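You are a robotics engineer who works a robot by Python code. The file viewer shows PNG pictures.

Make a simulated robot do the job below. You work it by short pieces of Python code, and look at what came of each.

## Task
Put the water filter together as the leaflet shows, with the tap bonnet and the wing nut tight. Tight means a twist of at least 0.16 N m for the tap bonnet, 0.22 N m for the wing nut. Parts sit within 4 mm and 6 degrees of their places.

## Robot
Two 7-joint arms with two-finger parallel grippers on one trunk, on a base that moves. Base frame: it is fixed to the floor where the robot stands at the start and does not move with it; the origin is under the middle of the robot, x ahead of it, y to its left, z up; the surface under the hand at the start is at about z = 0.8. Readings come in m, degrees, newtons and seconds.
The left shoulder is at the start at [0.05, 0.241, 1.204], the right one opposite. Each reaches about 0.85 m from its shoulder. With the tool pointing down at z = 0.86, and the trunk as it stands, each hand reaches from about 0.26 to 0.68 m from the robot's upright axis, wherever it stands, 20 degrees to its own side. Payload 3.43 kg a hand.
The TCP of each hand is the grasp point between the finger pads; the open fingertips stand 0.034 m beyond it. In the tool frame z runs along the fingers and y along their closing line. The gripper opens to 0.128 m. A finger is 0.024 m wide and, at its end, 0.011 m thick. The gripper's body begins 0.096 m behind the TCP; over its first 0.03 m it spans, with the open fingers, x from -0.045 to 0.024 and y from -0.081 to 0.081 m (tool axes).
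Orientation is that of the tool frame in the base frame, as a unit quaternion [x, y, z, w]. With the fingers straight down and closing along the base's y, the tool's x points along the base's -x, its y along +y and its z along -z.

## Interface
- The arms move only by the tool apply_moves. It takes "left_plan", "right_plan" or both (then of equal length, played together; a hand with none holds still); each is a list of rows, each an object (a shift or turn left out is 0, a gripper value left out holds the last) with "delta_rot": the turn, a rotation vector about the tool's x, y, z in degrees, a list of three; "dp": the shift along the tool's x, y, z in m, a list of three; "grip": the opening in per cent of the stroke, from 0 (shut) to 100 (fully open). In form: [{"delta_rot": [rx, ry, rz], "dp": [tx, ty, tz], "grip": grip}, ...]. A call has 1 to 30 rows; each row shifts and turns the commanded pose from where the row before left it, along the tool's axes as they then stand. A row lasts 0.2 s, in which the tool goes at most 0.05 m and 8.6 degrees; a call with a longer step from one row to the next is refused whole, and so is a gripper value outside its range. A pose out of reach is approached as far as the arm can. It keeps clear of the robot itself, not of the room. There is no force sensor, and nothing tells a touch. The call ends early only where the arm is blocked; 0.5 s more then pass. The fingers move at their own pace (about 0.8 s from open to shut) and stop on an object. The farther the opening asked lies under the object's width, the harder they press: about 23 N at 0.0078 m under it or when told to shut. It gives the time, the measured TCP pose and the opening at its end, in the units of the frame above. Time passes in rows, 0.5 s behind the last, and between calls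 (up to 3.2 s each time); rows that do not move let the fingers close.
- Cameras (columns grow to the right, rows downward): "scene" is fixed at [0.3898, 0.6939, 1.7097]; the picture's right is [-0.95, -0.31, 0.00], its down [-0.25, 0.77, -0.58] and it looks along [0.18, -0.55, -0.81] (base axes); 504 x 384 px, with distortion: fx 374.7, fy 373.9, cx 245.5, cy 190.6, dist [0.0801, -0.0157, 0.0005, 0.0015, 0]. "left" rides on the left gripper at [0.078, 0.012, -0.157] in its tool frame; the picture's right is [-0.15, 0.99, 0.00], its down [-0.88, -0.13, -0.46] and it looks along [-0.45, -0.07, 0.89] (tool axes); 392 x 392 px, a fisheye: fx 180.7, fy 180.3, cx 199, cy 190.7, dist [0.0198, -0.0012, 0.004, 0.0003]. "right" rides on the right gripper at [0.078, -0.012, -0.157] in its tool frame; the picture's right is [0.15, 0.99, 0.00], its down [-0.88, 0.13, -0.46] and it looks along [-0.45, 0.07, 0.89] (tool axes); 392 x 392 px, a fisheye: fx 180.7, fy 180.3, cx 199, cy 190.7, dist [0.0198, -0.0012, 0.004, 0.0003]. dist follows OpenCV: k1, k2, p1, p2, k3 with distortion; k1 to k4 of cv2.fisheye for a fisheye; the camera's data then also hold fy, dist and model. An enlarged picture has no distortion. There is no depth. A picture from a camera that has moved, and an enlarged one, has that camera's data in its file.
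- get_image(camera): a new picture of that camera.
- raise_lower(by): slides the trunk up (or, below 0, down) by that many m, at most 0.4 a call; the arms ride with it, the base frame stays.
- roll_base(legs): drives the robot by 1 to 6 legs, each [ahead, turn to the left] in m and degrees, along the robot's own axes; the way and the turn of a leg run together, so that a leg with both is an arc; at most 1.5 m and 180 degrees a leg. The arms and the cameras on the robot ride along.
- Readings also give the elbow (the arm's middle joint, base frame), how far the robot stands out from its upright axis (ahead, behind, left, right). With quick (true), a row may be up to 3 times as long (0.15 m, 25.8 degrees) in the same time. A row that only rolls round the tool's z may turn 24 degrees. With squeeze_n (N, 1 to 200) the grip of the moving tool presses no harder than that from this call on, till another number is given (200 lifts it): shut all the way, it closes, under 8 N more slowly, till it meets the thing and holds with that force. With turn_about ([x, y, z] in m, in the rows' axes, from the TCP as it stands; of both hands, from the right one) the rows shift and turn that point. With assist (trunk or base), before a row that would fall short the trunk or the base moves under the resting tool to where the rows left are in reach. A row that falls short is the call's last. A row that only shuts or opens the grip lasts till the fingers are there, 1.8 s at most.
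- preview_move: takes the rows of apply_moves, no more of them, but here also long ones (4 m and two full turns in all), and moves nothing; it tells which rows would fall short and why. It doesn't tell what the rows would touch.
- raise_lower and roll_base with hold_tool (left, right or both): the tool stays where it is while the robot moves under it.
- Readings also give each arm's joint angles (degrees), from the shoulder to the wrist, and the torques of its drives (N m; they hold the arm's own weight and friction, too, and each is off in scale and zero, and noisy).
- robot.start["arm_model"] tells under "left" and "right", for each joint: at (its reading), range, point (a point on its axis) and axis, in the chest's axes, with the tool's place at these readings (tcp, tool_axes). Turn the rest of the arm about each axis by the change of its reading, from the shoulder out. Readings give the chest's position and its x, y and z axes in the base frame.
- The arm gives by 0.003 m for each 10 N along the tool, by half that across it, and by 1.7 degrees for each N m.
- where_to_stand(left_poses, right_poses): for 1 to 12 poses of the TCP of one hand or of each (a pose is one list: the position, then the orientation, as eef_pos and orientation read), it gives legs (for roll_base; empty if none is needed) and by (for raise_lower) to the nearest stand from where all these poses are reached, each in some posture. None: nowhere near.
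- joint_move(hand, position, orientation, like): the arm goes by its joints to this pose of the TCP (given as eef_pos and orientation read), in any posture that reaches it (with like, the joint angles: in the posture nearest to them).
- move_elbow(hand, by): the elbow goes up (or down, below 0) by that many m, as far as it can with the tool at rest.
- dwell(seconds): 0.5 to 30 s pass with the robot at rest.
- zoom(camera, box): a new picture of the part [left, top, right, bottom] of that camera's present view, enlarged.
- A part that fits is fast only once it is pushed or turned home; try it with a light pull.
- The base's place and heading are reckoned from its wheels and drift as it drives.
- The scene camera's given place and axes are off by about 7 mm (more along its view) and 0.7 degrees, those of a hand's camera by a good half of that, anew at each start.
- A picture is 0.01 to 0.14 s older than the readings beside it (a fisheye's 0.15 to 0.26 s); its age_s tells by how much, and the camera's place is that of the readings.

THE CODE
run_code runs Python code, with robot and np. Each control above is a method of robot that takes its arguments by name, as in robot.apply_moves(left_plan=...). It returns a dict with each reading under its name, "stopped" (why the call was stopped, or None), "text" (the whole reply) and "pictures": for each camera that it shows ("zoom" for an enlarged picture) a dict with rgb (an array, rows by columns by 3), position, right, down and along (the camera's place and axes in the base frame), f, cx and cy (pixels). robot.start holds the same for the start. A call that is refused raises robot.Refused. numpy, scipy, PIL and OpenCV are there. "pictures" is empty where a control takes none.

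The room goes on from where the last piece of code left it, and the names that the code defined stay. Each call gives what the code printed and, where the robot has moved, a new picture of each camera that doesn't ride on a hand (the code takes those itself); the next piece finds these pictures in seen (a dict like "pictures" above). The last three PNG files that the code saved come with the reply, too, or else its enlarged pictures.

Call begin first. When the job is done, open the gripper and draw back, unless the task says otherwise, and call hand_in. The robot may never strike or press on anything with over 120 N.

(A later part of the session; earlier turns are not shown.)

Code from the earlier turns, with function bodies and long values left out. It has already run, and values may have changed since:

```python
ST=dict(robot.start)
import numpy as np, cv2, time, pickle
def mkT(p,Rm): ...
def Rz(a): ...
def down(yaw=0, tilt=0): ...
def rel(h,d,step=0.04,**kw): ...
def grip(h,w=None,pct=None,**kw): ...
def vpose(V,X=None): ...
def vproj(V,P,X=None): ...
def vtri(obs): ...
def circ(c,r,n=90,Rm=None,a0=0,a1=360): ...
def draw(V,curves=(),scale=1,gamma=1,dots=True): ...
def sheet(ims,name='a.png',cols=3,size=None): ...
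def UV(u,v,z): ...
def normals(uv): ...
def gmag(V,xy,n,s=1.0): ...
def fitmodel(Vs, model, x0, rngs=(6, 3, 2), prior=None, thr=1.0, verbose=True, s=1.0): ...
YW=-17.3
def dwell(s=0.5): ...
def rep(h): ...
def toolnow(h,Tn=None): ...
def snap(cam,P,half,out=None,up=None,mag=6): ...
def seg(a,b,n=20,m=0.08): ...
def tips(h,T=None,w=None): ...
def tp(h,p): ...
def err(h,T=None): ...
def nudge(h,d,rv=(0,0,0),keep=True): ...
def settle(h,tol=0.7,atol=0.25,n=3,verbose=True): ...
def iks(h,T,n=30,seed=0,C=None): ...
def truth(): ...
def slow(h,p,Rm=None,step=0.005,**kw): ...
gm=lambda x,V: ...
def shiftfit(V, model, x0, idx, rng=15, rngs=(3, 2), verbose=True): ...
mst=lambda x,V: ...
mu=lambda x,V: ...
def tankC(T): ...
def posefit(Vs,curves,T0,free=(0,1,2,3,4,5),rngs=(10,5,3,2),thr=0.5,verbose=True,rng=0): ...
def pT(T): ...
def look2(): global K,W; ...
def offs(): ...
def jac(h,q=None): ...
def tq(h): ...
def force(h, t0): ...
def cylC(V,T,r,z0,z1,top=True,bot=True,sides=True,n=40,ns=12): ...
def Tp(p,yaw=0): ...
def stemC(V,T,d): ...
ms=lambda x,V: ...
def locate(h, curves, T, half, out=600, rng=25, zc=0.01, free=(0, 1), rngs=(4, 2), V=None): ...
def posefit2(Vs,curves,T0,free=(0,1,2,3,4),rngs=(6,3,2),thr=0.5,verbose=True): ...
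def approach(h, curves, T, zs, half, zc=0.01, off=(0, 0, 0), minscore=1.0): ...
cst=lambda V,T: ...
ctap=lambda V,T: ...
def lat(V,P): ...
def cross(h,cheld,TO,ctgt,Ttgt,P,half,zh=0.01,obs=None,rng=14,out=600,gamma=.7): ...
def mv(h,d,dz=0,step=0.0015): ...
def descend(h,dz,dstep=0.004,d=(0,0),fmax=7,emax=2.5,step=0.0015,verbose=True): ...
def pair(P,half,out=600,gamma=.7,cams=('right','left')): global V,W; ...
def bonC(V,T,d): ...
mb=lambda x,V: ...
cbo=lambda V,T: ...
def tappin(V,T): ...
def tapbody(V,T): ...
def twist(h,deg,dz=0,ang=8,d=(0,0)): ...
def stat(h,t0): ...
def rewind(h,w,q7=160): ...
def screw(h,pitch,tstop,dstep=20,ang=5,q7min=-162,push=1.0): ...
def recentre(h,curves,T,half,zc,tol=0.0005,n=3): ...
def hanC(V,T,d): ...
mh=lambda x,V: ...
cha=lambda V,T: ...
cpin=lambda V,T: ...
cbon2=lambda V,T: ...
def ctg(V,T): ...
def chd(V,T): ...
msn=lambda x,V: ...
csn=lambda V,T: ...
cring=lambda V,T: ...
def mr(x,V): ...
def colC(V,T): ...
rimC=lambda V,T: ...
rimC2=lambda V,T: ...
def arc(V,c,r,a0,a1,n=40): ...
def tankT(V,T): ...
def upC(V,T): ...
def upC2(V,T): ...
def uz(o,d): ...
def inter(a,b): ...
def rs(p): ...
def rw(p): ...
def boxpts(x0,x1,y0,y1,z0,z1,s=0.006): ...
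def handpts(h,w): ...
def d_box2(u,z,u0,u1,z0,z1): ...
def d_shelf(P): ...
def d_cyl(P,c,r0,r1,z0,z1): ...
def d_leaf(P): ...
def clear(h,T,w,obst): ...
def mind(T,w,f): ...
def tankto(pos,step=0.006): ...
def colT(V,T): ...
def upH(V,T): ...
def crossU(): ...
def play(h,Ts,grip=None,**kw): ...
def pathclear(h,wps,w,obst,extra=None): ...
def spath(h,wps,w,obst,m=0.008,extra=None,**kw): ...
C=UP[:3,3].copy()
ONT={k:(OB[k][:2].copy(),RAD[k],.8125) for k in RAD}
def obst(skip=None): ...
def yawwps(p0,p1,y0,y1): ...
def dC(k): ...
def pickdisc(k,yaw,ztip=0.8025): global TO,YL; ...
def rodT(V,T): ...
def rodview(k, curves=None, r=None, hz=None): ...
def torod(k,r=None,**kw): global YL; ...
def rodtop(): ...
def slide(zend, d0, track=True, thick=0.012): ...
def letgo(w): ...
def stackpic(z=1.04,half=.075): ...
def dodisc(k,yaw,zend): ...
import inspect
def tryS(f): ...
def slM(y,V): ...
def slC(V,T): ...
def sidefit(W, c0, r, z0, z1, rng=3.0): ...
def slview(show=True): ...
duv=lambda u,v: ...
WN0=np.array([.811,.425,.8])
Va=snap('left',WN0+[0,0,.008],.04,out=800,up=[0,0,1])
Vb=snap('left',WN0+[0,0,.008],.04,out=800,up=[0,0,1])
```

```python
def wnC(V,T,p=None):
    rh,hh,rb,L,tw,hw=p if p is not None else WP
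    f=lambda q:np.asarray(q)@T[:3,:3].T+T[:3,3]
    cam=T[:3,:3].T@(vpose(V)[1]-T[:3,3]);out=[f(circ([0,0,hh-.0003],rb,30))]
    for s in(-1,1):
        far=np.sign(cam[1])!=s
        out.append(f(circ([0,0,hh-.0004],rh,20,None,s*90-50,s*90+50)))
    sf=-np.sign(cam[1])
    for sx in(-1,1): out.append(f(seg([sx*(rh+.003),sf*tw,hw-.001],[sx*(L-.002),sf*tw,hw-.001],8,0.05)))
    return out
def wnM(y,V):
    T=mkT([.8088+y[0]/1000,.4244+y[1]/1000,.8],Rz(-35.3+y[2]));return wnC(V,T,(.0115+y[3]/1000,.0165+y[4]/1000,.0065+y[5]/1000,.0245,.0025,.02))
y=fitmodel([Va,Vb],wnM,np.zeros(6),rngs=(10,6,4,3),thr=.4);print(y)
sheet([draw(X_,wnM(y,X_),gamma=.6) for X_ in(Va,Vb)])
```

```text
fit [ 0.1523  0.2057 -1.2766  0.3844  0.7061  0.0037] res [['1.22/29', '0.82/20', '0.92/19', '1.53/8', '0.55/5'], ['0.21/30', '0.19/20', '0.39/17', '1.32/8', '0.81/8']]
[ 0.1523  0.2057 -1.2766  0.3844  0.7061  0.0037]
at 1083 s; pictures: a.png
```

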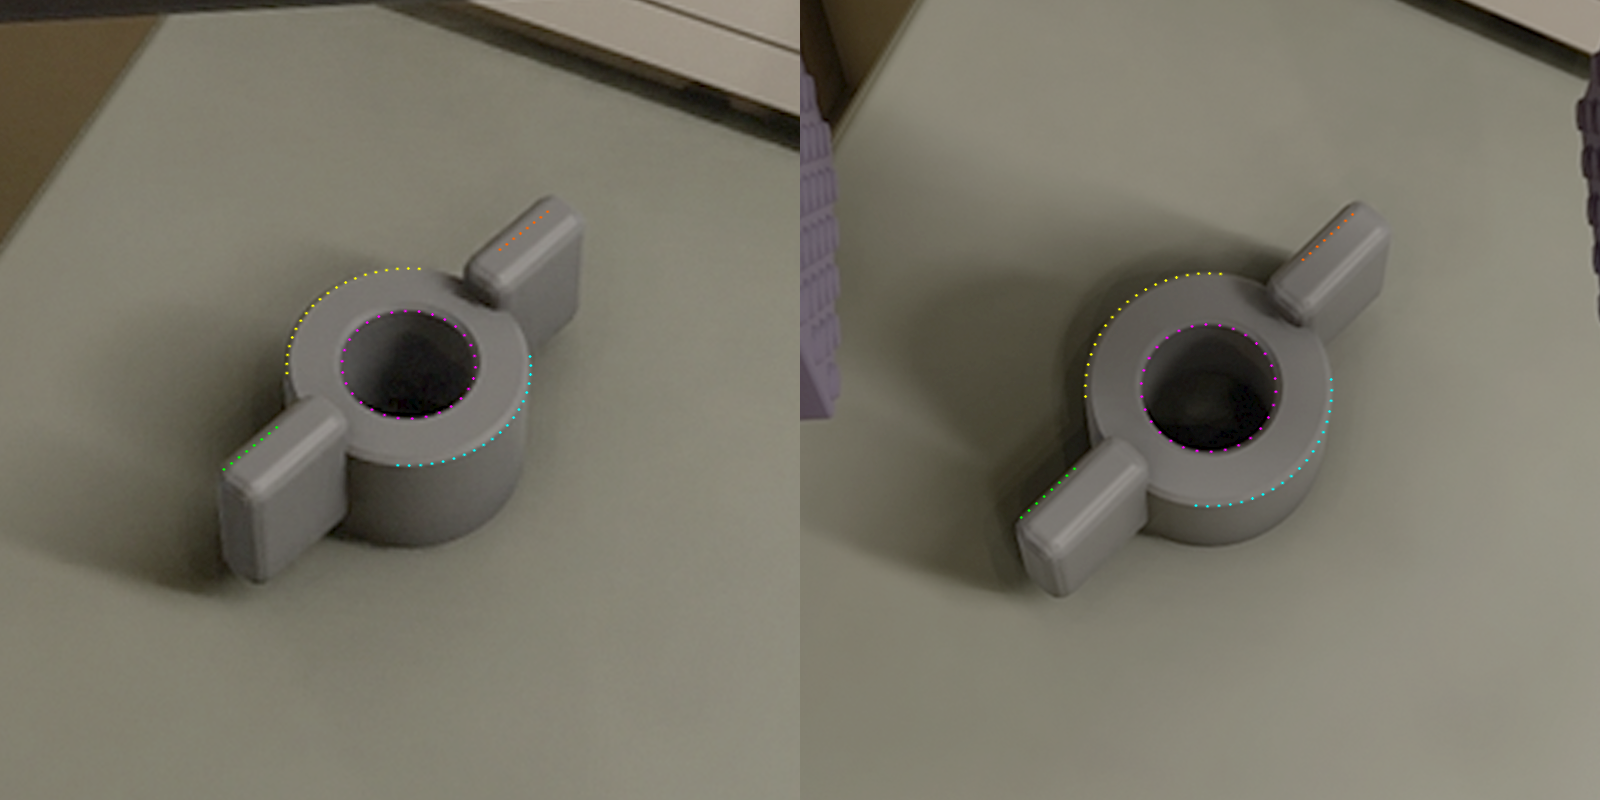

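```python
WP=(.0119,.0172,.0066,.0245,.0027,.0205)
WN=mkT([.8088+y[0]/1000,.4244+y[1]/1000,.8],Rz(-35.6))
ONT['wing']=(WN[:2,3].copy(),.026,.822)
YL=-35.6+90-YW
print(pathclear('left',[(np.r_[WN[:2,3],.89],down(YW+YL)),(np.r_[WN[:2,3],.838],None)],.062,obst('wing')))
spath('left',[(np.r_[WN[:2,3],.888],down(YW+YL))],.062,obst(),step=.008,ang=6,grip=.062/.128*100);dwell()
Ts,V,ims,d=approach('left',wnC,WN,[.875,.862],.036,zc=.017,minscore=1.2)
def wyaw(V,T):
    # heading from the dark/bright wing outline: triangulate by search
    best=None
    for a in np.arange(-10,10.1,.5):
        Tt=mkT(T[:3,3],Rz(a)@T[:3,:3]);f=lambda q:np.asarray(q)@Tt[:3,:3].T+Tt[:3,3]
        cam=Tt[:3,:3].T@(vpose(V)[1]-Tt[:3,3]);sf=-np.sign(cam[1]);g=0
        for dy in np.arange(-.0008,.00081,.0002):
            gs=[]
            for sx in(-1,1):
                uv=vproj(V,f(seg([sx*.015,sf*(WP[4]+dy),WP[5]-.001],[sx*.0225,sf*(WP[4]+dy),WP[5]-.001],10,0.05)));gs.append(gmag(V,uv,normals(uv)).mean())
            g=max(g,np.sqrt(gs[0]*gs[1]))
        if best is None or g>best[0]: best=(g,a,Tt)
    return best[2],best[1],best[0]
T3,a,g=wyaw(V,Ts);print(a,g,pT(T3),pT(V['tool']))
sheet([ims[-1],draw(V,wnC(V,T3),gamma=.6)],size=800)
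```

```text
{'shelf': (np.float64(0.17584829676288607), array([0.65, 0.64, 0.89])), 'leaf': (np.float64(0.0217943490569039), array([0.65, 0.64, 0.84])), 'stack': (np.float64(0.34237999916970696), array([0.65, 0.64, 0.84])), 'tap': (np.float64(0.4387053081690423), array([0.65, 0.64, 0.84]))}
left pos [0.8065 0.4226 0.887 ] yaw 54.5 z [ 0.003 -0.001 -1.   ] err mm [-2.5 -2.  -1. ] deg [-0.05 -0.15  0.11] w 0.0614 q [  86   60 -102   54  -83   76 -114]
  z 0.8737 part [0.8092 0.4241 0.8   ] part-tool mm [2.3 1.2] score 2.9
  z 0.8602 part [0.8096 0.4241 0.8   ] part-tool mm [ 1.5 -0.1] score 2.8
0.5 9.377879299281927 p [0.8096 0.4241 0.8   ] yaw -35.10 tilt [0. 0.] p [0.8081 0.4243 0.8602] yaw 54.41 tilt [ 0.11 -0.07]
at 1088 s; pictures: scene, a.png
```

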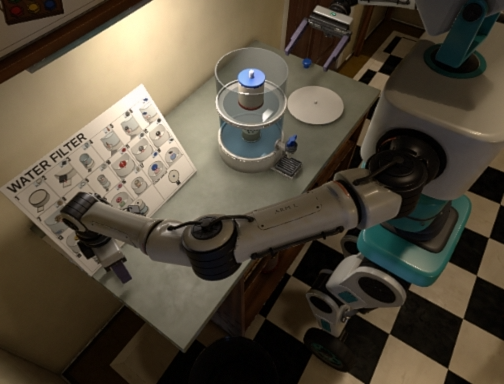

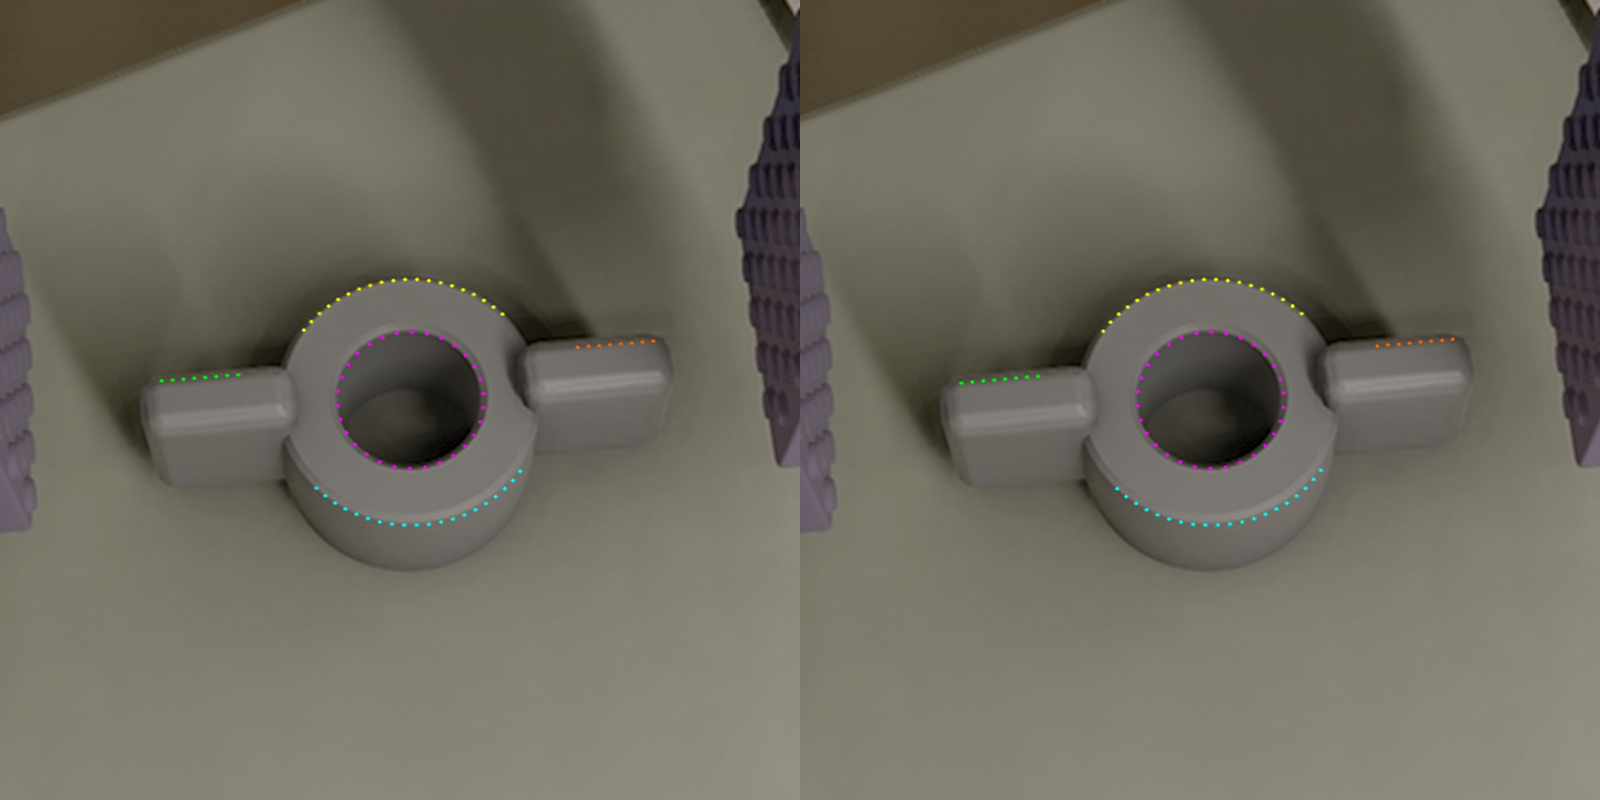

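```python
mv('left',d*.7,.8395-V['tool'][2,3],step=0.003)
T2,V=recentre('left',wnC,T3,.036,.017,tol=.0004,n=4)
assert np.linalg.norm((T2[:3,3]-V['tool'][:3,3])[:2])<.0015
grip('left',w=.054);grip('left',pct=0);dwell();print(ST['left_width'],err('left'))
assert abs(ST['left_width']-.047)<.005
T2,V,scor=locate('left',wnC,T2,.036,zc=.017,rng=20);T2,a,g=wyaw(V,T2);TO=np.linalg.inv(V['tool'])@T2;im0=draw(V,wnC(V,T2),gamma=.6)
rel('left',[0,0,.03],step=0.006,quiet=True);dwell()
Th=toolnow('left')@TO;T3,V,scor=locate('left',wnC,Th,.036,zc=.017,rng=20);print('in hand',TO[:3,3],'slip',((T3-Th)[:2,3]*1000).round(2),'score %.1f'%scor,pT(Th),pT(V['tool']))
ONT.pop('wing')
sheet([im0,draw(V,wnC(V,T3),gamma=.6)],size=800)
```

```text
part [0.8096 0.4234 0.8   ] part-tool [ 0.3 -1.3] tool z 0.8393 score 2.8
  part [0.8095 0.4235 0.8   ] part-tool [ 0.1 -0.1] tool z 0.8400 score 2.9
left width 0.0535
left width 0.0469
0.0469 (array([-2.8412, -0.8546, -1.7639]), array([-0.1007, -0.1475,  0.0088]))
in hand [0.0001 0.0003 0.0395] slip [-0.16 -0.06] score 2.0 p [0.809  0.4236 0.83  ] yaw -35.15 tilt [-0.08 -0.12] p [0.8091 0.4235 0.8695] yaw 54.36 tilt [0.23 0.02]
at 1096 s; pictures: scene, a.png
```

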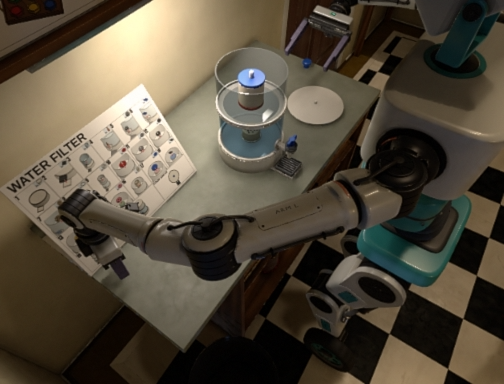

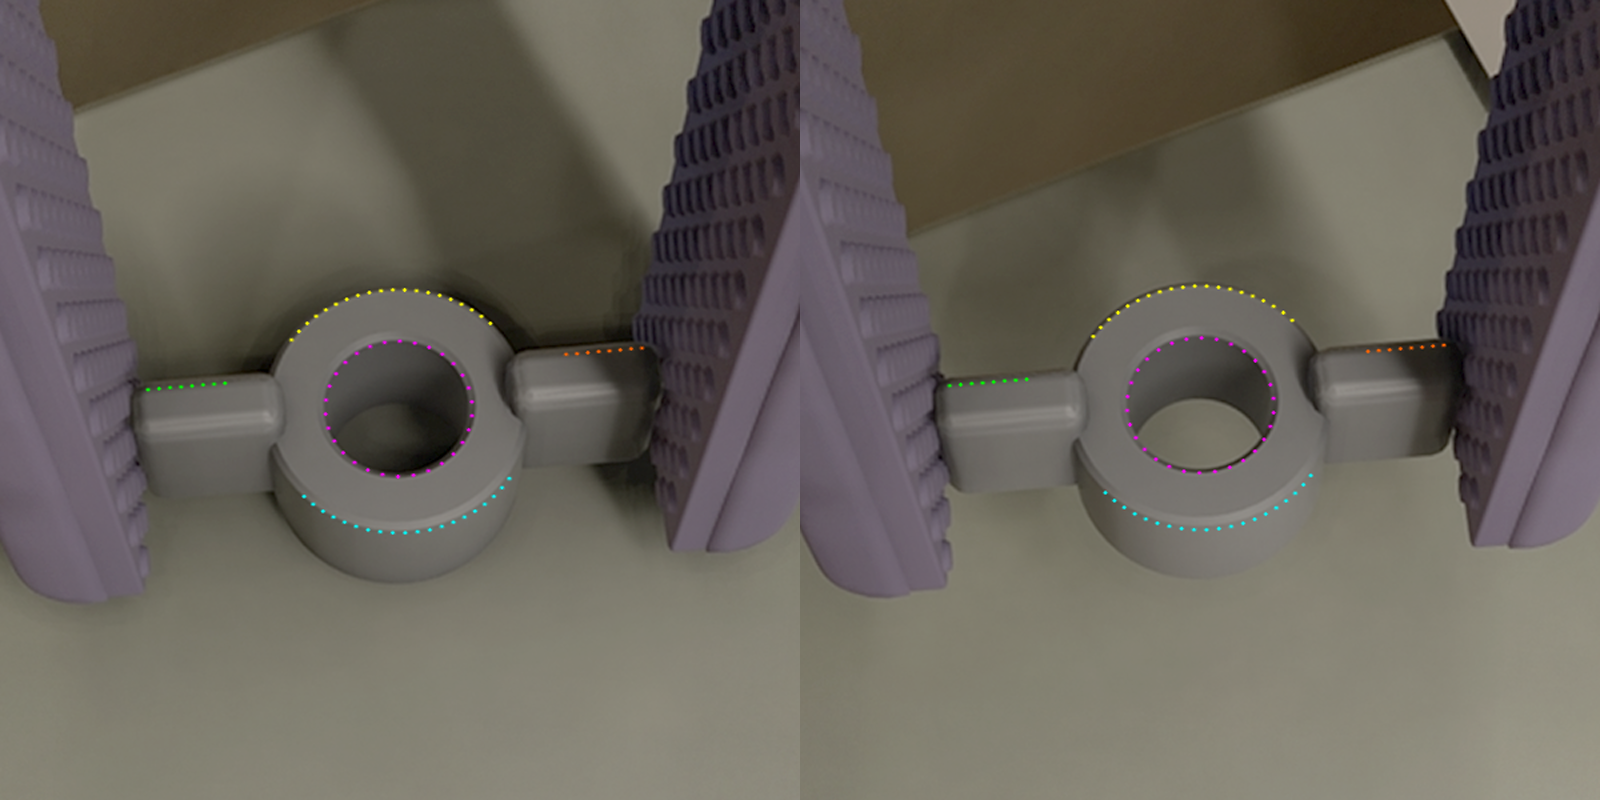

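```python
P=np.vstack(list(handpts('left',.066).values()))
for z in(1.16,1.14,1.13,1.118):
    print(z,[(yw,int(1000*d_shelf(P@down(YW+yw).T+np.r_[C[:2],z]).min())) for yw in range(90,291,20)])
print({k:(v.min(0).round(3),v.max(0).round(3)) for k,v in handpts('left',.066).items()})
```

```text
1.16 [(90, 33), (110, 31), (130, 29), (150, 7), (170, -3), (190, -7), (210, -4), (230, 10), (250, 31), (270, 33), (290, 31)]
1.14 [(90, 49), (110, 48), (130, 30), (150, 11), (170, 2), (190, -1), (210, 1), (230, 13), (250, 36), (270, 49), (290, 48)]
1.13 [(90, 57), (110, 57), (130, 34), (150, 14), (170, 6), (190, 6), (210, 6), (230, 17), (250, 40), (270, 57), (290, 57)]
1.118 [(90, 58), (110, 58), (130, 39), (150, 22), (170, 18), (190, 18), (210, 18), (230, 24), (250, 45), (270, 58), (290, 58)]
{'fing': (array([-0.012, -0.051, -0.096]), array([0.012, 0.051, 0.034])), 'body': (array([-0.046, -0.081, -0.142]), array([ 0.024,  0.081, -0.096])), 'flange': (array([-0.041, -0.041, -0.2  ]), array([ 0.041,  0.041, -0.142])), 'cam': (array([ 0.068, -0.005, -0.19 ]), array([ 0.102,  0.029, -0.153])), 'wrist': (array([-0.04 , -0.04 , -0.276]), array([ 0.04 ,  0.04 , -0.197]))}
at 1096 s; pictures: none, as the robot has not moved
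```

```python
ex=np.vstack([circ(TO[:3,3],.012,12)])
zc=1.118+TO[2,3]
wps=[(UV(.61,.62,.93),None),(UV(.54,.48,1.06),None)]+yawwps(UV(.54,.48,1.06),UV(.53,.30,zc+.005),YL,100)+[(np.r_[C[:2],zc],None),(None,down(YW+132))]
wps[-1]=(np.r_[C[:2],zc],down(YW+132))
spath('left',wps,.048,obst(),extra=ex,step=.025);dwell();YL=132
Th=toolnow('left')@TO;mv('left',C[:2]-Th[:2,3],1.104-Th[2,3],step=.003)
Th=toolnow('left')@TO;print(pT(Th),err('left'))
V=snap('left',np.r_[C[:2],1.10],.042,out=850,up=[0,0,1]);W=snap('right',np.r_[C[:2],1.10],.035,out=850,up=[0,0,1])
nutS=lambda V,T:cylC(V,T,.012,.001,.006,top=False,bot=False,ns=8)
sheet([draw(V,wnC(V,Th)+[circ(np.r_[C[:2],1.0778],.036,60)],gamma=.7),draw(W,nutS(W,Th),gamma=.7)])
```

```text
left pos [ 0.6288 -0.0884  1.1535] yaw 114.5 z [ 0.006  0.001 -1.   ] err mm [-1.4 -1.3 -4. ] deg [ 0.07 -0.32 -0.2 ] w 0.0469 q [115   7 -95  67 -67  98  13]
p [ 0.63   -0.0865  1.1048] yaw 25.14 tilt [-0.12  0.14] (array([-1.3301, -0.094 , -2.315 ]), array([-0.0576, -0.284 , -0.0554]))
at 1106 s; pictures: scene, a.png
```

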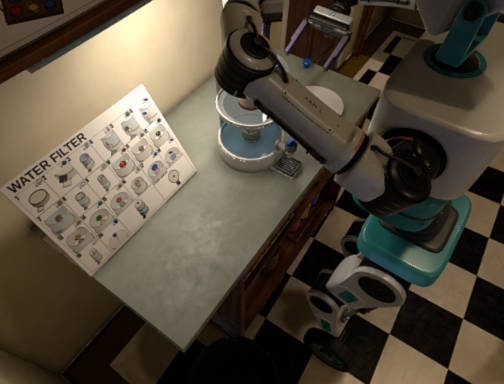

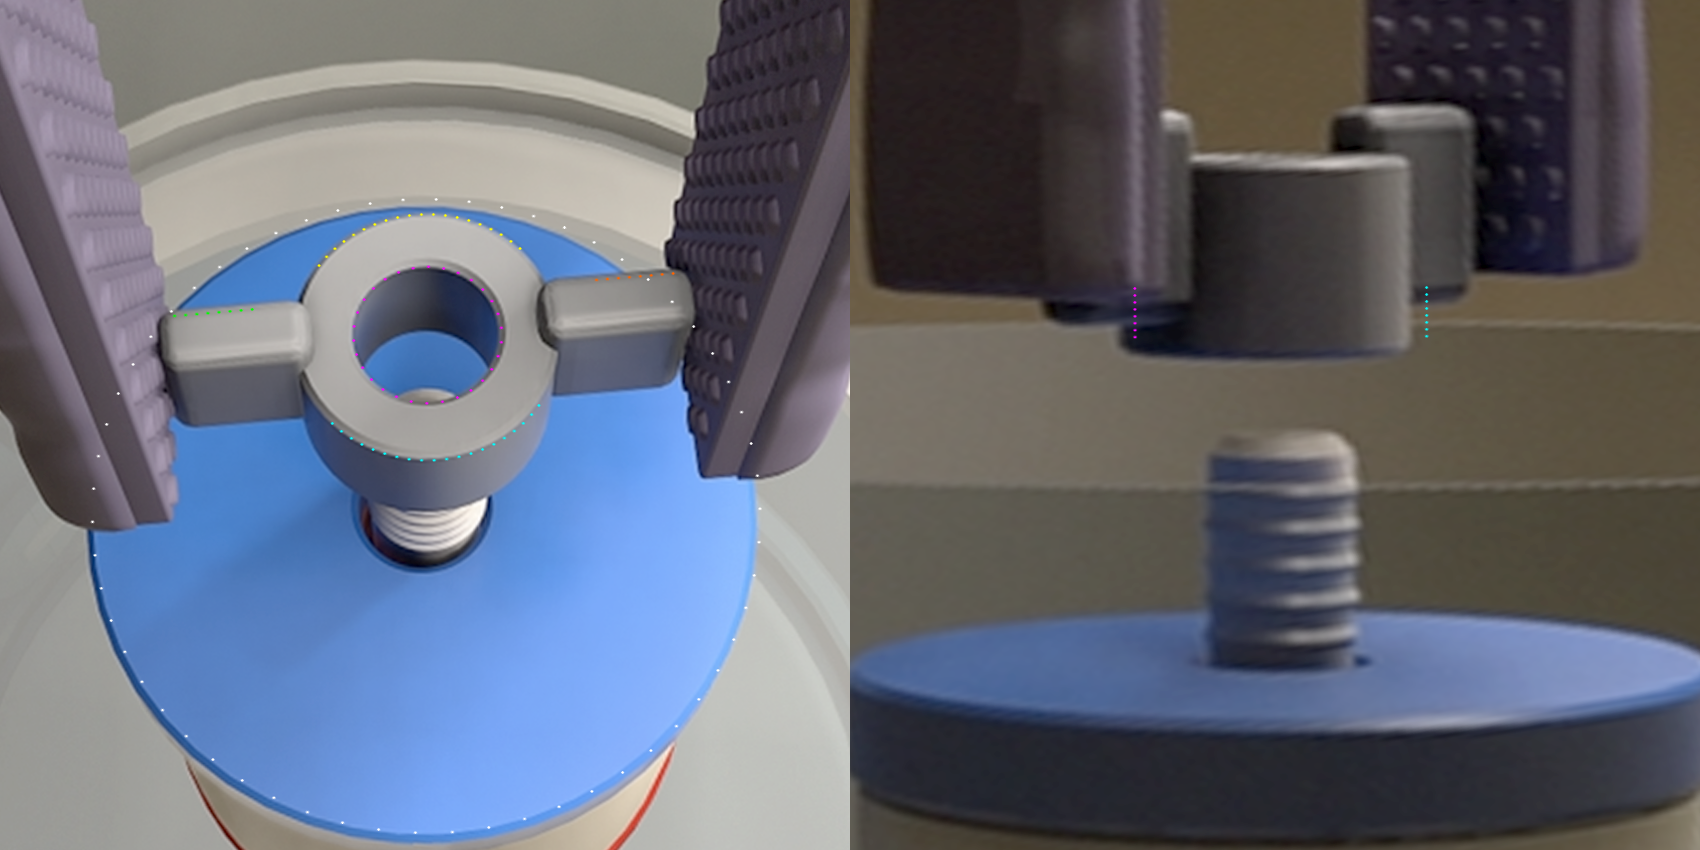

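```python
def nutview(half=.03):
    V=snap('left',np.r_[C[:2],1.102],half,out=800,up=[0,0,1]);W=snap('right',np.r_[C[:2],1.095],half,out=800,up=[0,0,1]);Th=V['tool']@TO;zb=Th[2,3]
    sn,c1=sidefit(W,C,.012,zb+.0008,zb+.003);
    sr,c2=sidefit(W,C,.0061,1.080,min(1.094,zb-.002))
    a,_,s1=locate(None,wnC,Th,0,V=V,zc=.017,rng=0,rngs=(3,2))
    rt=lambda V,T:[arc(V,T[:3,3],.0058,125,235,20)]
    t,_,s2=locate(None,rt,Tp(np.r_[a[:2,3],1.0962]),0,V=V,zc=0,rng=14,rngs=(3,2))
    n1=lat(V,C);n2=lat(W,C);own=t[:2,3]-a[:2,3]
    d=np.linalg.solve(np.array([n1,n2]),[n1@own,(sr-sn)/1000])
    print('  zb %.4f rod-nut: side %.1f own lat %.2f own full'%(zb,sr-sn,n1@own*1000),(own*1000).round(1),'s %.1f'%s2,'-> d',(d*1000).round(2),'err',err('left')[0].round(1))
    return d,own,[draw(V,wnC(V,a)+rt(V,t),gamma=.7),draw(W,c1+c2,gamma=.7)]
n1=lat(V,C);n2=lat(W,C);d=np.linalg.solve(np.array([n1,n2]),[-.0002*np.sign(n1@vpose(V)[0][:2,0]) if False else 0,.00145]);print(d)
mv('left',d*.8,-.0055)
d,own,ims=nutview();sheet(ims)
```

```text
[ 0.0007 -0.0021]
  zb 1.0994 rod-nut: side 0.9 own lat 0.90 own full [0.4 1.6] s 2.6 -> d [ 0.96 -0.03] err [-2.1 -1.  -2.2]
at 1107 s; pictures: scene, a.png
```

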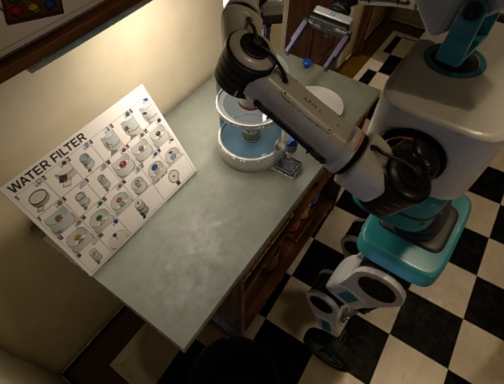

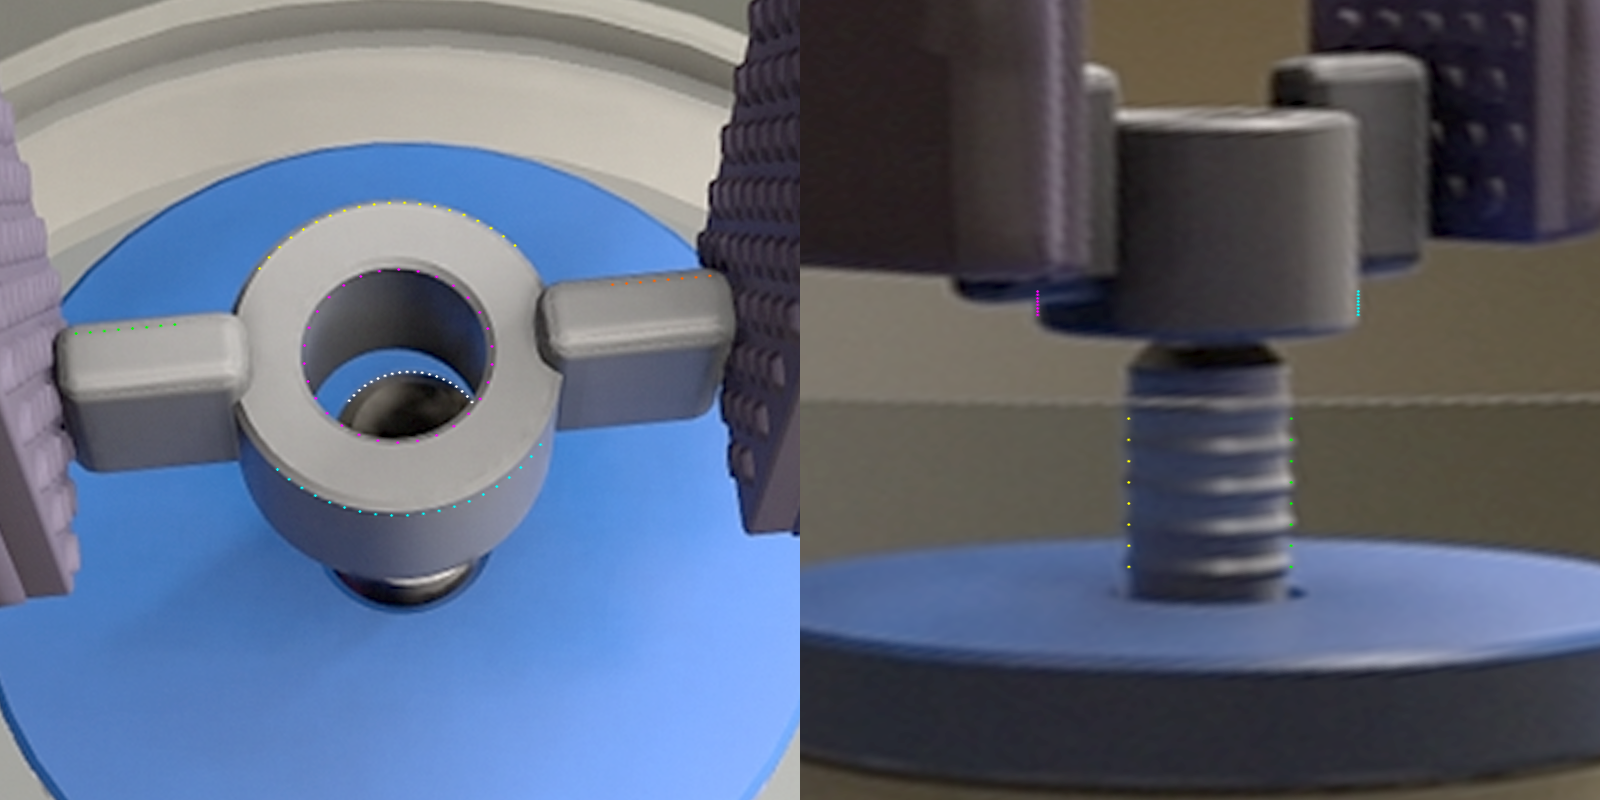

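```python
mv('left',d*.85+np.array([0,.0003]),-.001)
d,own,ims=nutview()
ok=descend('left',.02,dstep=.0012,d=d*.7 if np.linalg.norm(d)<.0015 else (0,0),fmax=3,emax=1.8);print(ok,(toolnow('left')@TO)[:3,3])
sheet(pair(np.r_[C[:2],1.095],.03,out=800,cams=('left','right')))
```

```text
zb 1.0981 rod-nut: side 0.5 own lat -0.05 own full [-0.3  0.7] s 3.2 -> d [ 0.23 -0.78] err [-2.2 -0.2 -2.5]
  down 1.2 z 1.1368 err [-2.2 -0.8 -2.2] [-0.  -0.3 -0. ] F [ 0.4 -2.6 -1.3]
  down 2.4 z 1.1353 err [-2.4  0.3 -2.4] [-0.1 -0.3 -0. ] F [-0.6  0.8  0.3]
  down 3.6 z 1.1341 err [-3.1 -0.  -2.5] [-0.  -0.4 -0. ] F [ 1.4 -2.  -0.1]
  down 4.8 z 1.1332 err [-3.3  0.4 -2.1] [-0.1 -0.3 -0.1] F [ 1.1 -3.   0.7]
  down 6.0 z 1.1315 err [-2.7  0.9 -2.6] [ 0.  -0.3 -0. ] F [-0.1  0.6 -0.2]
  down 7.2 z 1.1305 err [-2.2 -0.3 -2.4] [ 0.  -0.3 -0.1] F [ 0.9 -2.5 -1. ]
  down 8.4 z 1.1294 err [-2.3 -0.5 -2.3] [-0.  -0.1 -0.1] F [-0.1 -0.2 -0.4]
  down 9.6 z 1.1283 err [-2.1 -0.4 -2.3] [-0.  -0.2 -0.2] F [ 0.6 -1.1 -0.9]
  down 10.8 z 1.1280 err [-1.9 -0.  -1.4] [-0.  -0.2 -0.2] F [ 0.2 -0.4  3.4]
  down 12.0 z 1.1280 err [-1.9 -0.  -0.2] [-0.  -0.2 -0.2] F [ 0.3 -0.8  3.3]
False [ 0.631  -0.0884  1.0884]
at 1118 s; pictures: scene, a.png
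```

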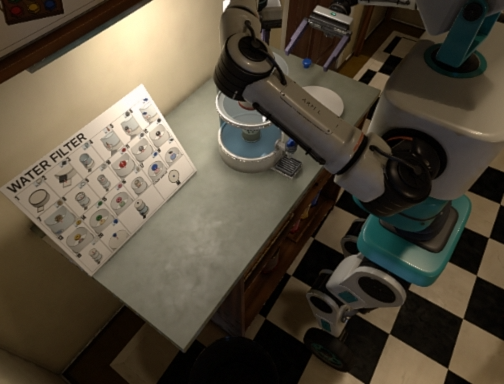

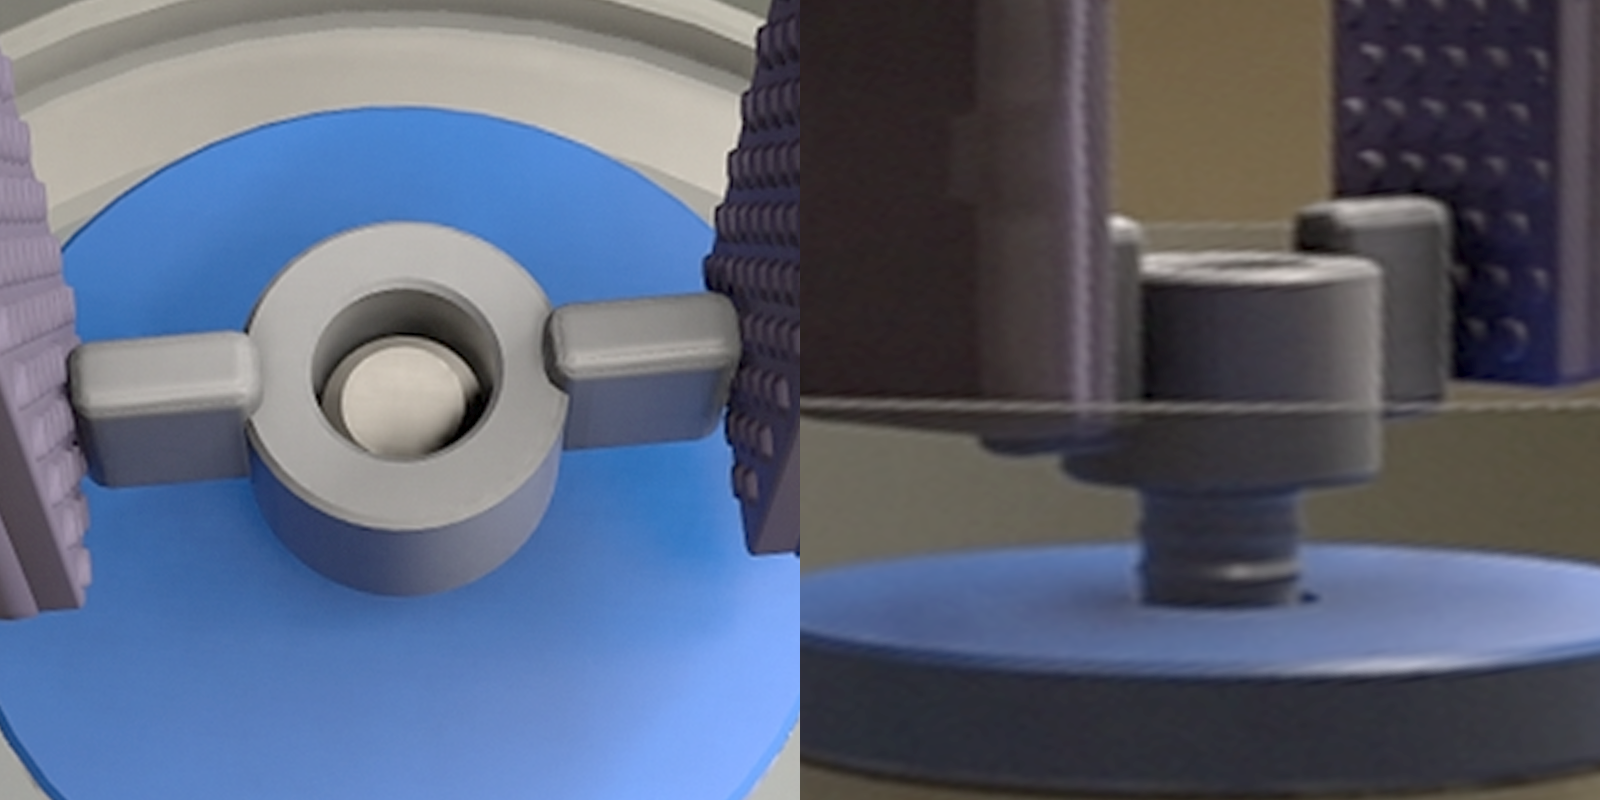

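```python
def stroke(total,pitch=.003,dstep=20,tstop=-.2,ang=5,t0=None):
    t0=tq('left') if t0 is None else t0;done=0
    while done<total-1e-6:
        s=min(dstep,total-done);twist('left',-s,dz=-pitch*s/360,ang=ang);done+=s;stat('left',t0)
        if tq('left')[6]<tstop: return True,done
    return False,done
print(ST['left_joint angles'],tq('left'))
mv('left',[0,0],-.0005)
print(stroke(178))
sheet(pair(np.r_[C[:2],1.095],.04,out=800,cams=('left','right')))
```

```text
[112.6, 7.6, -95.7, 69.1, -68.3, 95.6, 13.5] [13.39  1.02  4.7  -1.88  0.08 -0.09 -0.02]
  q7 -6 z 1.1274 err [-2.3 -0.1 -0. ] [-0.  -0.2  0.2] F [ 0.1  0.4 -0.5] t7 -0.11 w 0.0469
  q7 -26 z 1.1276 err [-2.9 -0.4  0.3] [-0.2 -0.1  0. ] F [-3.1  3.7  0.9] t7 -0.08 w 0.0469
  q7 -46 z 1.1269 err [-3.2 -0.3 -0.3] [-0.2 -0.  -0.1] F [-0.1 -0.7 -2.5] t7 -0.09 w 0.0469
  q7 -65 z 1.1267 err [-3.   0.2 -0.3] [-0.3  0.1  0.1] F [-1.2 -2.6 -2.5] t7 -0.08 w 0.0469
  q7 -84 z 1.1267 err [-3.7  0.2 -0.1] [-0.1 -0.1  0.3] F [ 4.5 -4.  -2.9] t7 -0.12 w 0.0469
  q7 -105 z 1.1267 err [-3.3  0.7  0. ] [-0.1  0.  -0. ] F [ 1.8 -1.5 -3.3] t7 -0.1 w 0.0469
  q7 -124 z 1.1268 err [-2.9  0.4  0.3] [-0.1  0.1  0.1] F [ 2.9 -3.3 -3.5] t7 -0.06 w 0.0469
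  q7 -144 z 1.1263 err [-2.7  0.9  0. ] [-0.1  0.2  0.3] F [ 2.8 -3.3 -3.5] t7 -0.04 w 0.0469
  q7 -162 z 1.1263 err [-2.4  1.   0.1] [-0.   0.3  0. ] F [ 2.   1.6 -3.9] t7 -0.11 w 0.0469
(False, 178)
at 1129 s; pictures: scene, a.png
```

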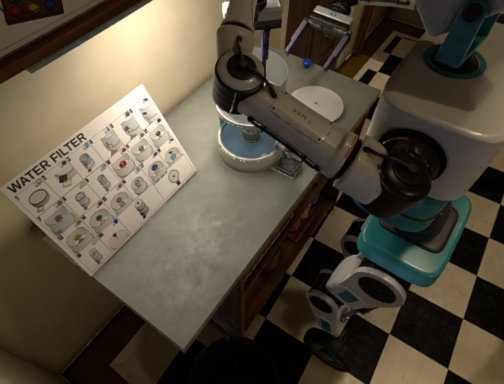

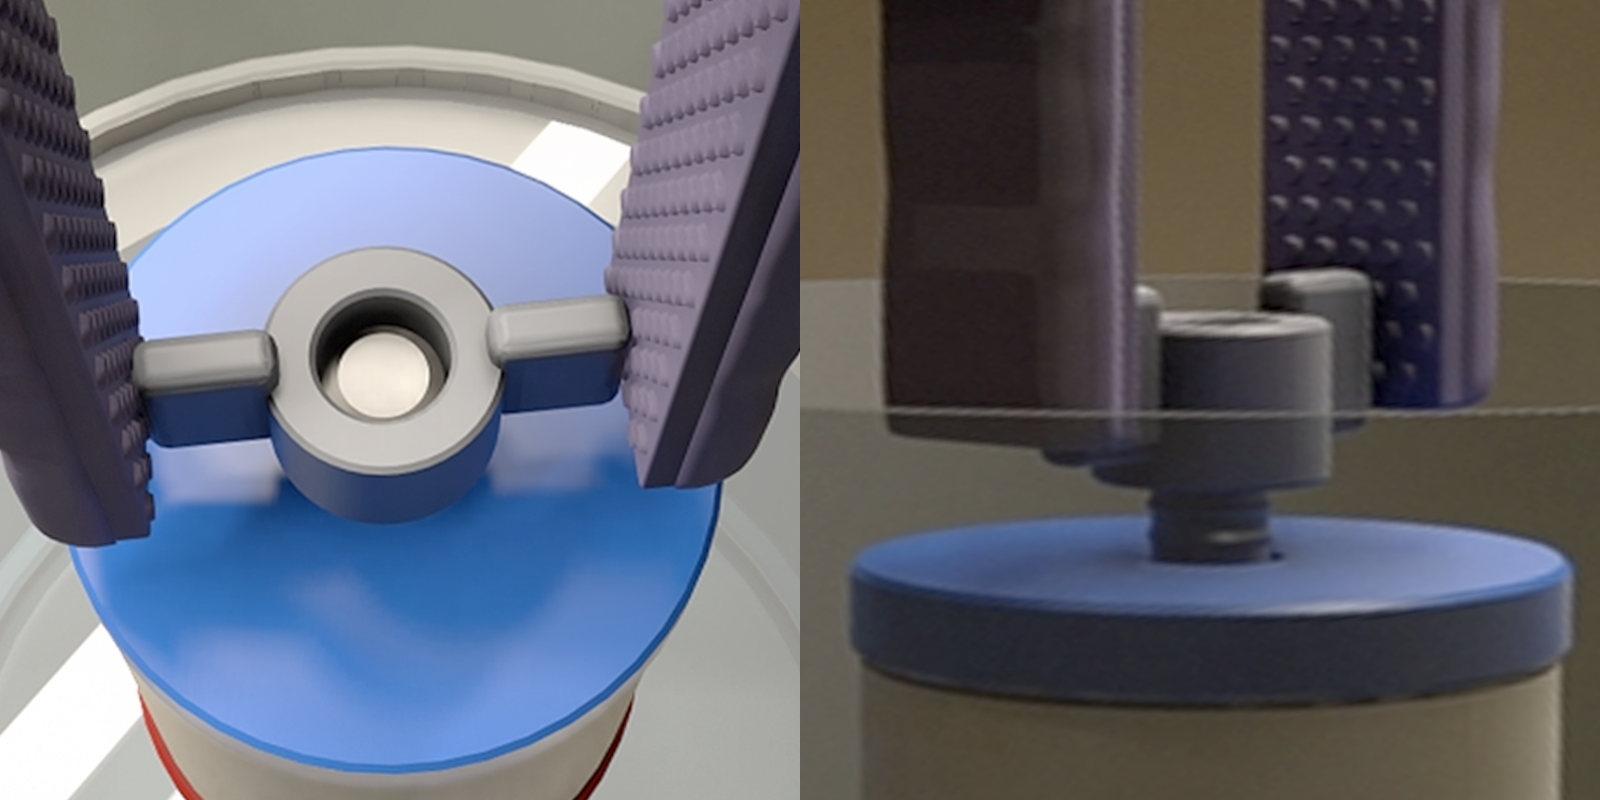

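```python
def regrip(back=180):
    global TO
    N=toolnow('left')@TO
    mv('left',[0,0],.0015);grip('left',w=.066)
    twist('left',back,ang=16);dwell()
    N=mkT(N[:3,3],Rz(np.degrees(np.arctan2(N[1,0],N[0,0]))))
    for i in range(4):
        T2,V,scor=locate('left',wnC,N,.04,zc=.017,rng=25);d=(T2[:3,3]-V['tool'][:3,3]);dz=N[2,3]+.0395-V['tool'][2,3]
        print('  nut',T2[:3,3],'nut-tool',(d[:2]*1000).round(1),'dz %.1f'%(dz*1000),'score %.1f'%scor)
        assert scor>1.2 and np.linalg.norm(d[:2])<.006
        if np.linalg.norm(d[:2])<.0005 and abs(dz)<.0012: break
        mv('left',d[:2]*.8,dz*.7)
    T3,a,g=wyaw(V,T2);wy=np.degrees(np.arctan2(T3[1,0],T3[0,0]));ty=np.degrees(np.arctan2(V['tool'][1,1],V['tool'][0,1]));da=(wy-ty+90)%180-90
    print('  wing yaw change %.1f, wing-closing line %.1f'%(a,da));im=draw(V,wnC(V,T3),gamma=.7)
    assert abs(da)<6
    grip('left',w=.054);grip('left',pct=0);print('  closed',ST['left_width'],err('left')[0].round(1),tq('left'))
    assert abs(ST['left_width']-.047)<.003
    TO=np.linalg.inv(toolnow('left'))@mkT(T3[:3,3],T3[:3,:3])
    return im
im=regrip()
mv('left',[0,0],-.0012)
print(stroke(180,dstep=30))
sheet([im]+pair(np.r_[C[:2],1.09],.04,out=600,cams=('left','right')))
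```

```text
left width 0.0661
  nut [ 0.6323 -0.0888  1.0867] nut-tool [ 0.4 -0.8] dz -1.8 score 3.4
  nut [ 0.6315 -0.0897  1.0867] nut-tool [ 0.1 -0.2] dz 1.1 score 3.4
  wing yaw change 0.0, wing-closing line 0.7
left width 0.0538
left width 0.0473
  closed 0.0473 [-1.4 -0.3 -1. ] [15.15  1.44  5.67 -2.38  0.09 -0.01  0.  ]
  q7 -14 z 1.1254 err [-1.5 -0.7  0.4] [ 0.  -0.1  0.1] F [ 1.3 -4.2  1.9] t7 -0.09 w 0.0473
  q7 -44 z 1.1252 err [-1.5 -0.5  0.5] [ 0.   0.  -0.1] F [ 2.8 -6.9 -3.1] t7 -0.01 w 0.0473
  q7 -73 z 1.1251 err [-1.4  0.4  0.7] [ 0.1 -0.1  0. ] F [-0.6 -2.2 -0.4] t7 -0.1 w 0.0473
  q7 -103 z 1.1248 err [-1.5  0.3  0.6] [-0.1  0.  -0.3] F [ 3.  -7.4 -3.3] t7 -0.08 w 0.0473
  q7 -132 z 1.1247 err [-1.5  0.3  0.8] [ 0.  -0.  -0.2] F [ 3.2 -2.3 -3.6] t7 -0.1 w 0.0473
  q7 -162 z 1.1243 err [-1.5  0.3  0.6] [-0.1  0.2 -0. ] F [ 5.5 -8.7 -4.6] t7 -0.09 w 0.0473
(False, 180)
at 1147 s; pictures: scene, a.png
```

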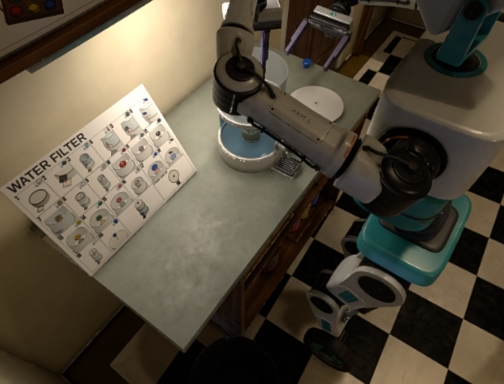

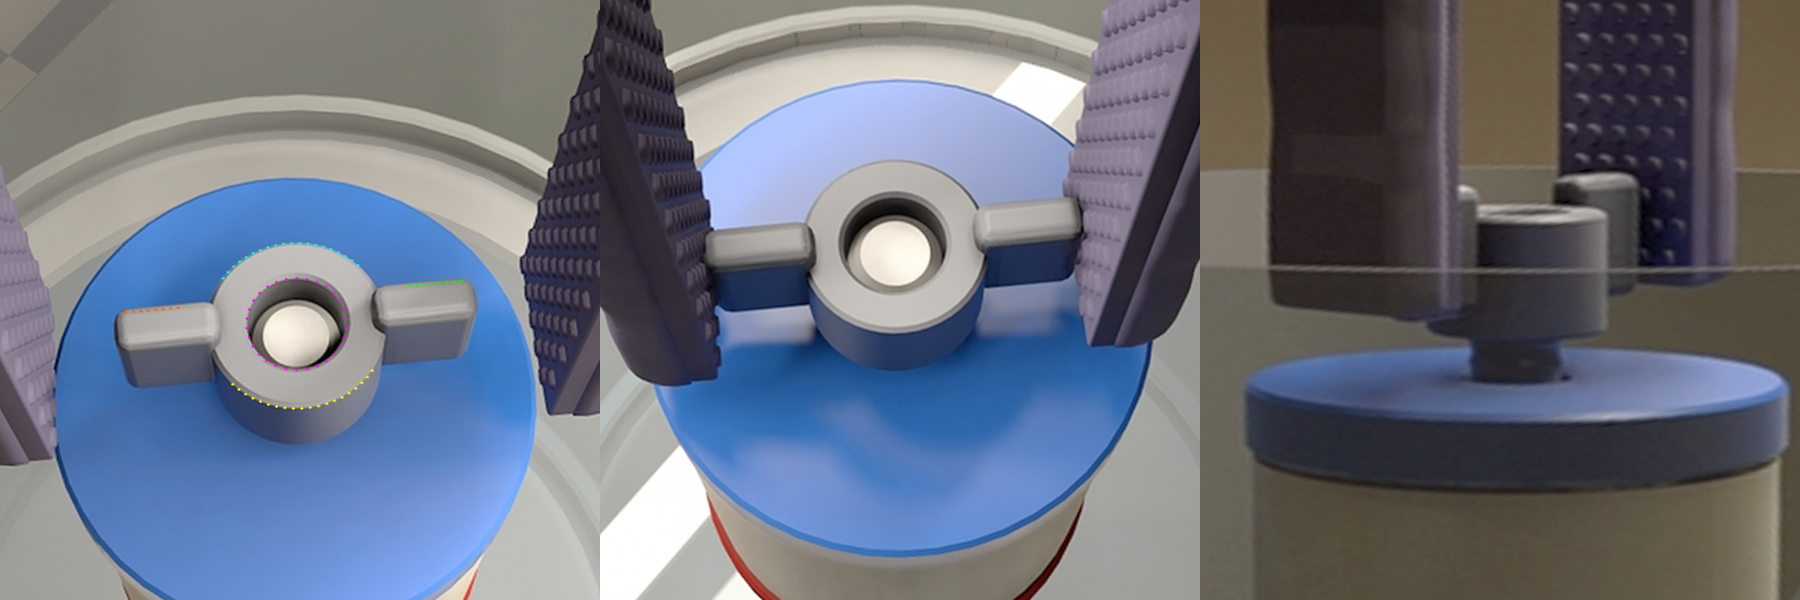

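```python
def sidepos():
    W=snap('right',np.r_[C[:2],1.05],.06,out=700,up=[0,0,1]);s,_=sidefit(W,C,.035,1.015,1.06,rng=5);return s
print('sleeve u offset',sidepos())
ims=[]
for i in range(3):
    im=regrip()
    mv('left',duv(-.3,.4),-.0012)
    r=stroke(180,dstep=30 if i<2 else 20);print(r,'sleeve u offset',sidepos())
    ims.append(draw(snap('right',np.r_[C[:2],1.088],.04,out=600,up=[0,0,1]),gamma=.7))
    if r[0]: break
sheet(ims)
```

```text
sleeve u offset 2.299999999999974
left width 0.0659
  nut [ 0.632  -0.0901  1.0857] nut-tool [ 0.9 -1. ] dz -0.1 score 3.5
  nut [ 0.6324 -0.0901  1.0857] nut-tool [-0.3 -0.4] dz 0.3 score 3.5
  nut [ 0.6325 -0.0904  1.0857] nut-tool [-0.2 -0.3] dz -0.9 score 3.5
  wing yaw change 0.0, wing-closing line 0.7
left width 0.0541
left width 0.0471
  closed 0.0471 [-1.  -0.2  0.8] [15.14  1.34  5.56 -2.38  0.   -0.01 -0.02]
  q7 -14 z 1.1259 err [-1.5 -0.3  2. ] [-0.2 -0.1  0.2] F [-0.7  1.9 -1. ] t7 -0.09 w 0.0471
  q7 -44 z 1.1258 err [-2.2  0.5  2.2] [-0.2 -0.1 -0.2] F [-2.4  1.  -2.1] t7 -0.1 w 0.0471
  q7 -74 z 1.1250 err [-2.8  0.5  1.6] [-0.2  0.1 -0.1] F [-1.2 -0.2 -2.3] t7 -0.09 w 0.0471
  q7 -103 z 1.1249 err [-3.   0.9  1.7] [-0.   0.1 -0.2] F [ 0.5  0.7 -4.6] t7 -0.1 w 0.0471
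  q7 -133 z 1.1246 err [-3.   0.6  1.7] [0.1 0.2 0.1] F [ 0.4 -0.4 -4.7] t7 -0.1 w 0.0471
  q7 -163 z 1.1245 err [-2.6  0.9  1.9] [ 0.2  0.2 -0.2] F [ 2.8 -1.1 -5.6] t7 -0.1 w 0.0471
(False, 180) sleeve u offset 1.3999999999999773
left width 0.0662
  nut [ 0.6325 -0.0906  1.0841] nut-tool [-0.8 -1. ] dz -3.1 score 3.5
  nut [ 0.6323 -0.0911  1.0841] nut-tool [ 0.3 -0.8] dz -0.5 score 3.5
  nut [ 0.6326 -0.0914  1.0841] nut-tool [-0.1 -0. ] dz 1.0 score 3.5
  wing yaw change -0.5, wing-closing line 0.2
left width 0.0537
left width 0.0469
  closed 0.0469 [-0.2 -0.1  1.5] [15.3   1.33  5.63 -2.12  0.01 -0.14 -0.01]
  q7 -14 z 1.1226 err [-1.1 -0.7  2.5] [-0.1 -0.  -0. ] F [ 0.7 -0.1  0.9] t7 -0.08 w 0.0469
  q7 -43 z 1.1222 err [-2.4  0.4  2.3] [0.1 0.1 0. ] F [ 1.2 -1.2 -2.3] t7 -0.09 w 0.0469
  q7 -73 z 1.1218 err [-1.5  0.5  2.2] [ 0.1  0.1 -0.2] F [ 0.9  1.6 -2.7] t7 -0.1 w 0.0469
  q7 -103 z 1.1215 err [-2.   0.6  2.1] [0.2 0.1 0.1] F [-3.   5.6 -2.8] t7 -0.1 w 0.0469
  q7 -133 z 1.1216 err [-2.   1.3  2.4] [ 0.2  0.  -0.2] F [-0.9  5.1 -2.6] t7 -0.1 w 0.0469
  q7 -162 z 1.1219 err [-1.5  0.1  3. ] [ 0.4 -0.   0. ] F [ 0.9  5.5 -5.5] t7 -0.1 w 0.0469
(False, 180) sleeve u offset 2.599999999999973
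left width 0.0659
  nut [ 0.6318 -0.0912  1.0829] nut-tool [ 1.3 -0.9] dz -1.6 score 3.5
  nut [ 0.6321 -0.0908  1.0829] nut-tool [-0.9 -0. ] dz -0.3 score 3.5
  nut [ 0.6316 -0.0902  1.0829] nut-tool [0.1 0.3] dz -0.2 score 3.5
  wing yaw change 0.0, wing-closing line 0.4
left width 0.0541
left width 0.047
  closed 0.047 [-1.7  0.8  3.6] [14.89  1.1   5.73 -2.37  0.12  0.01 -0.04]
  q7 -4 z 1.1223 err [-2.2 -0.   4.6] [-0.1 -0.3 -0.2] F [ 1.2 -5.8 -2.3] t7 -0.08 w 0.047
  q7 -24 z 1.1223 err [-1.7  0.   4.8] [-0.1 -0.3 -0.3] F [-2.1 -3.2 -0.4] t7 -0.09 w 0.047
  q7 -43 z 1.1223 err [-1.6 -0.2  5. ] [-0.1 -0.2 -0.1] F [-0.9 -3.1 -3.9] t7 -0.11 w 0.047
  q7 -63 z 1.1221 err [-1.4  0.2  4.9] [-0.2 -0.2 -0.1] F [-1.9  1.8 -2.7] t7 -0.11 w 0.047
  q7 -82 z 1.1215 err [-2.   0.8  4.5] [-0.2 -0.1  0. ] F [ 0.4 -1.9 -4. ] t7 -0.1 w 0.047
  q7 -103 z 1.1205 err [-2.   0.2  3.6] [-0.2  0.1 -0.3] F [-0.3 -1.8 -5.6] t7 -0.1 w 0.047
  q7 -123 z 1.1206 err [-1.6  0.8  3.9] [-0.2  0.2 -0.2] F [ 1.5 -1.5 -6.6] t7 -0.12 w 0.047
  q7 -143 z 1.1201 err [-1.5  1.1  3.6] [-0.1  0.2 -0.1] F [-0.4  2.6 -3.4] t7 -0.08 w 0.047
  q7 -163 z 1.1201 err [-1.4  0.1  3.8] [ 0.   0.3 -0.1] F [ 2.2 -1.8 -5.6] t7 -0.1 w 0.047
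(False, 180) sleeve u offset 2.6999999999999726
at 1205 s; pictures: scene, a.png
```

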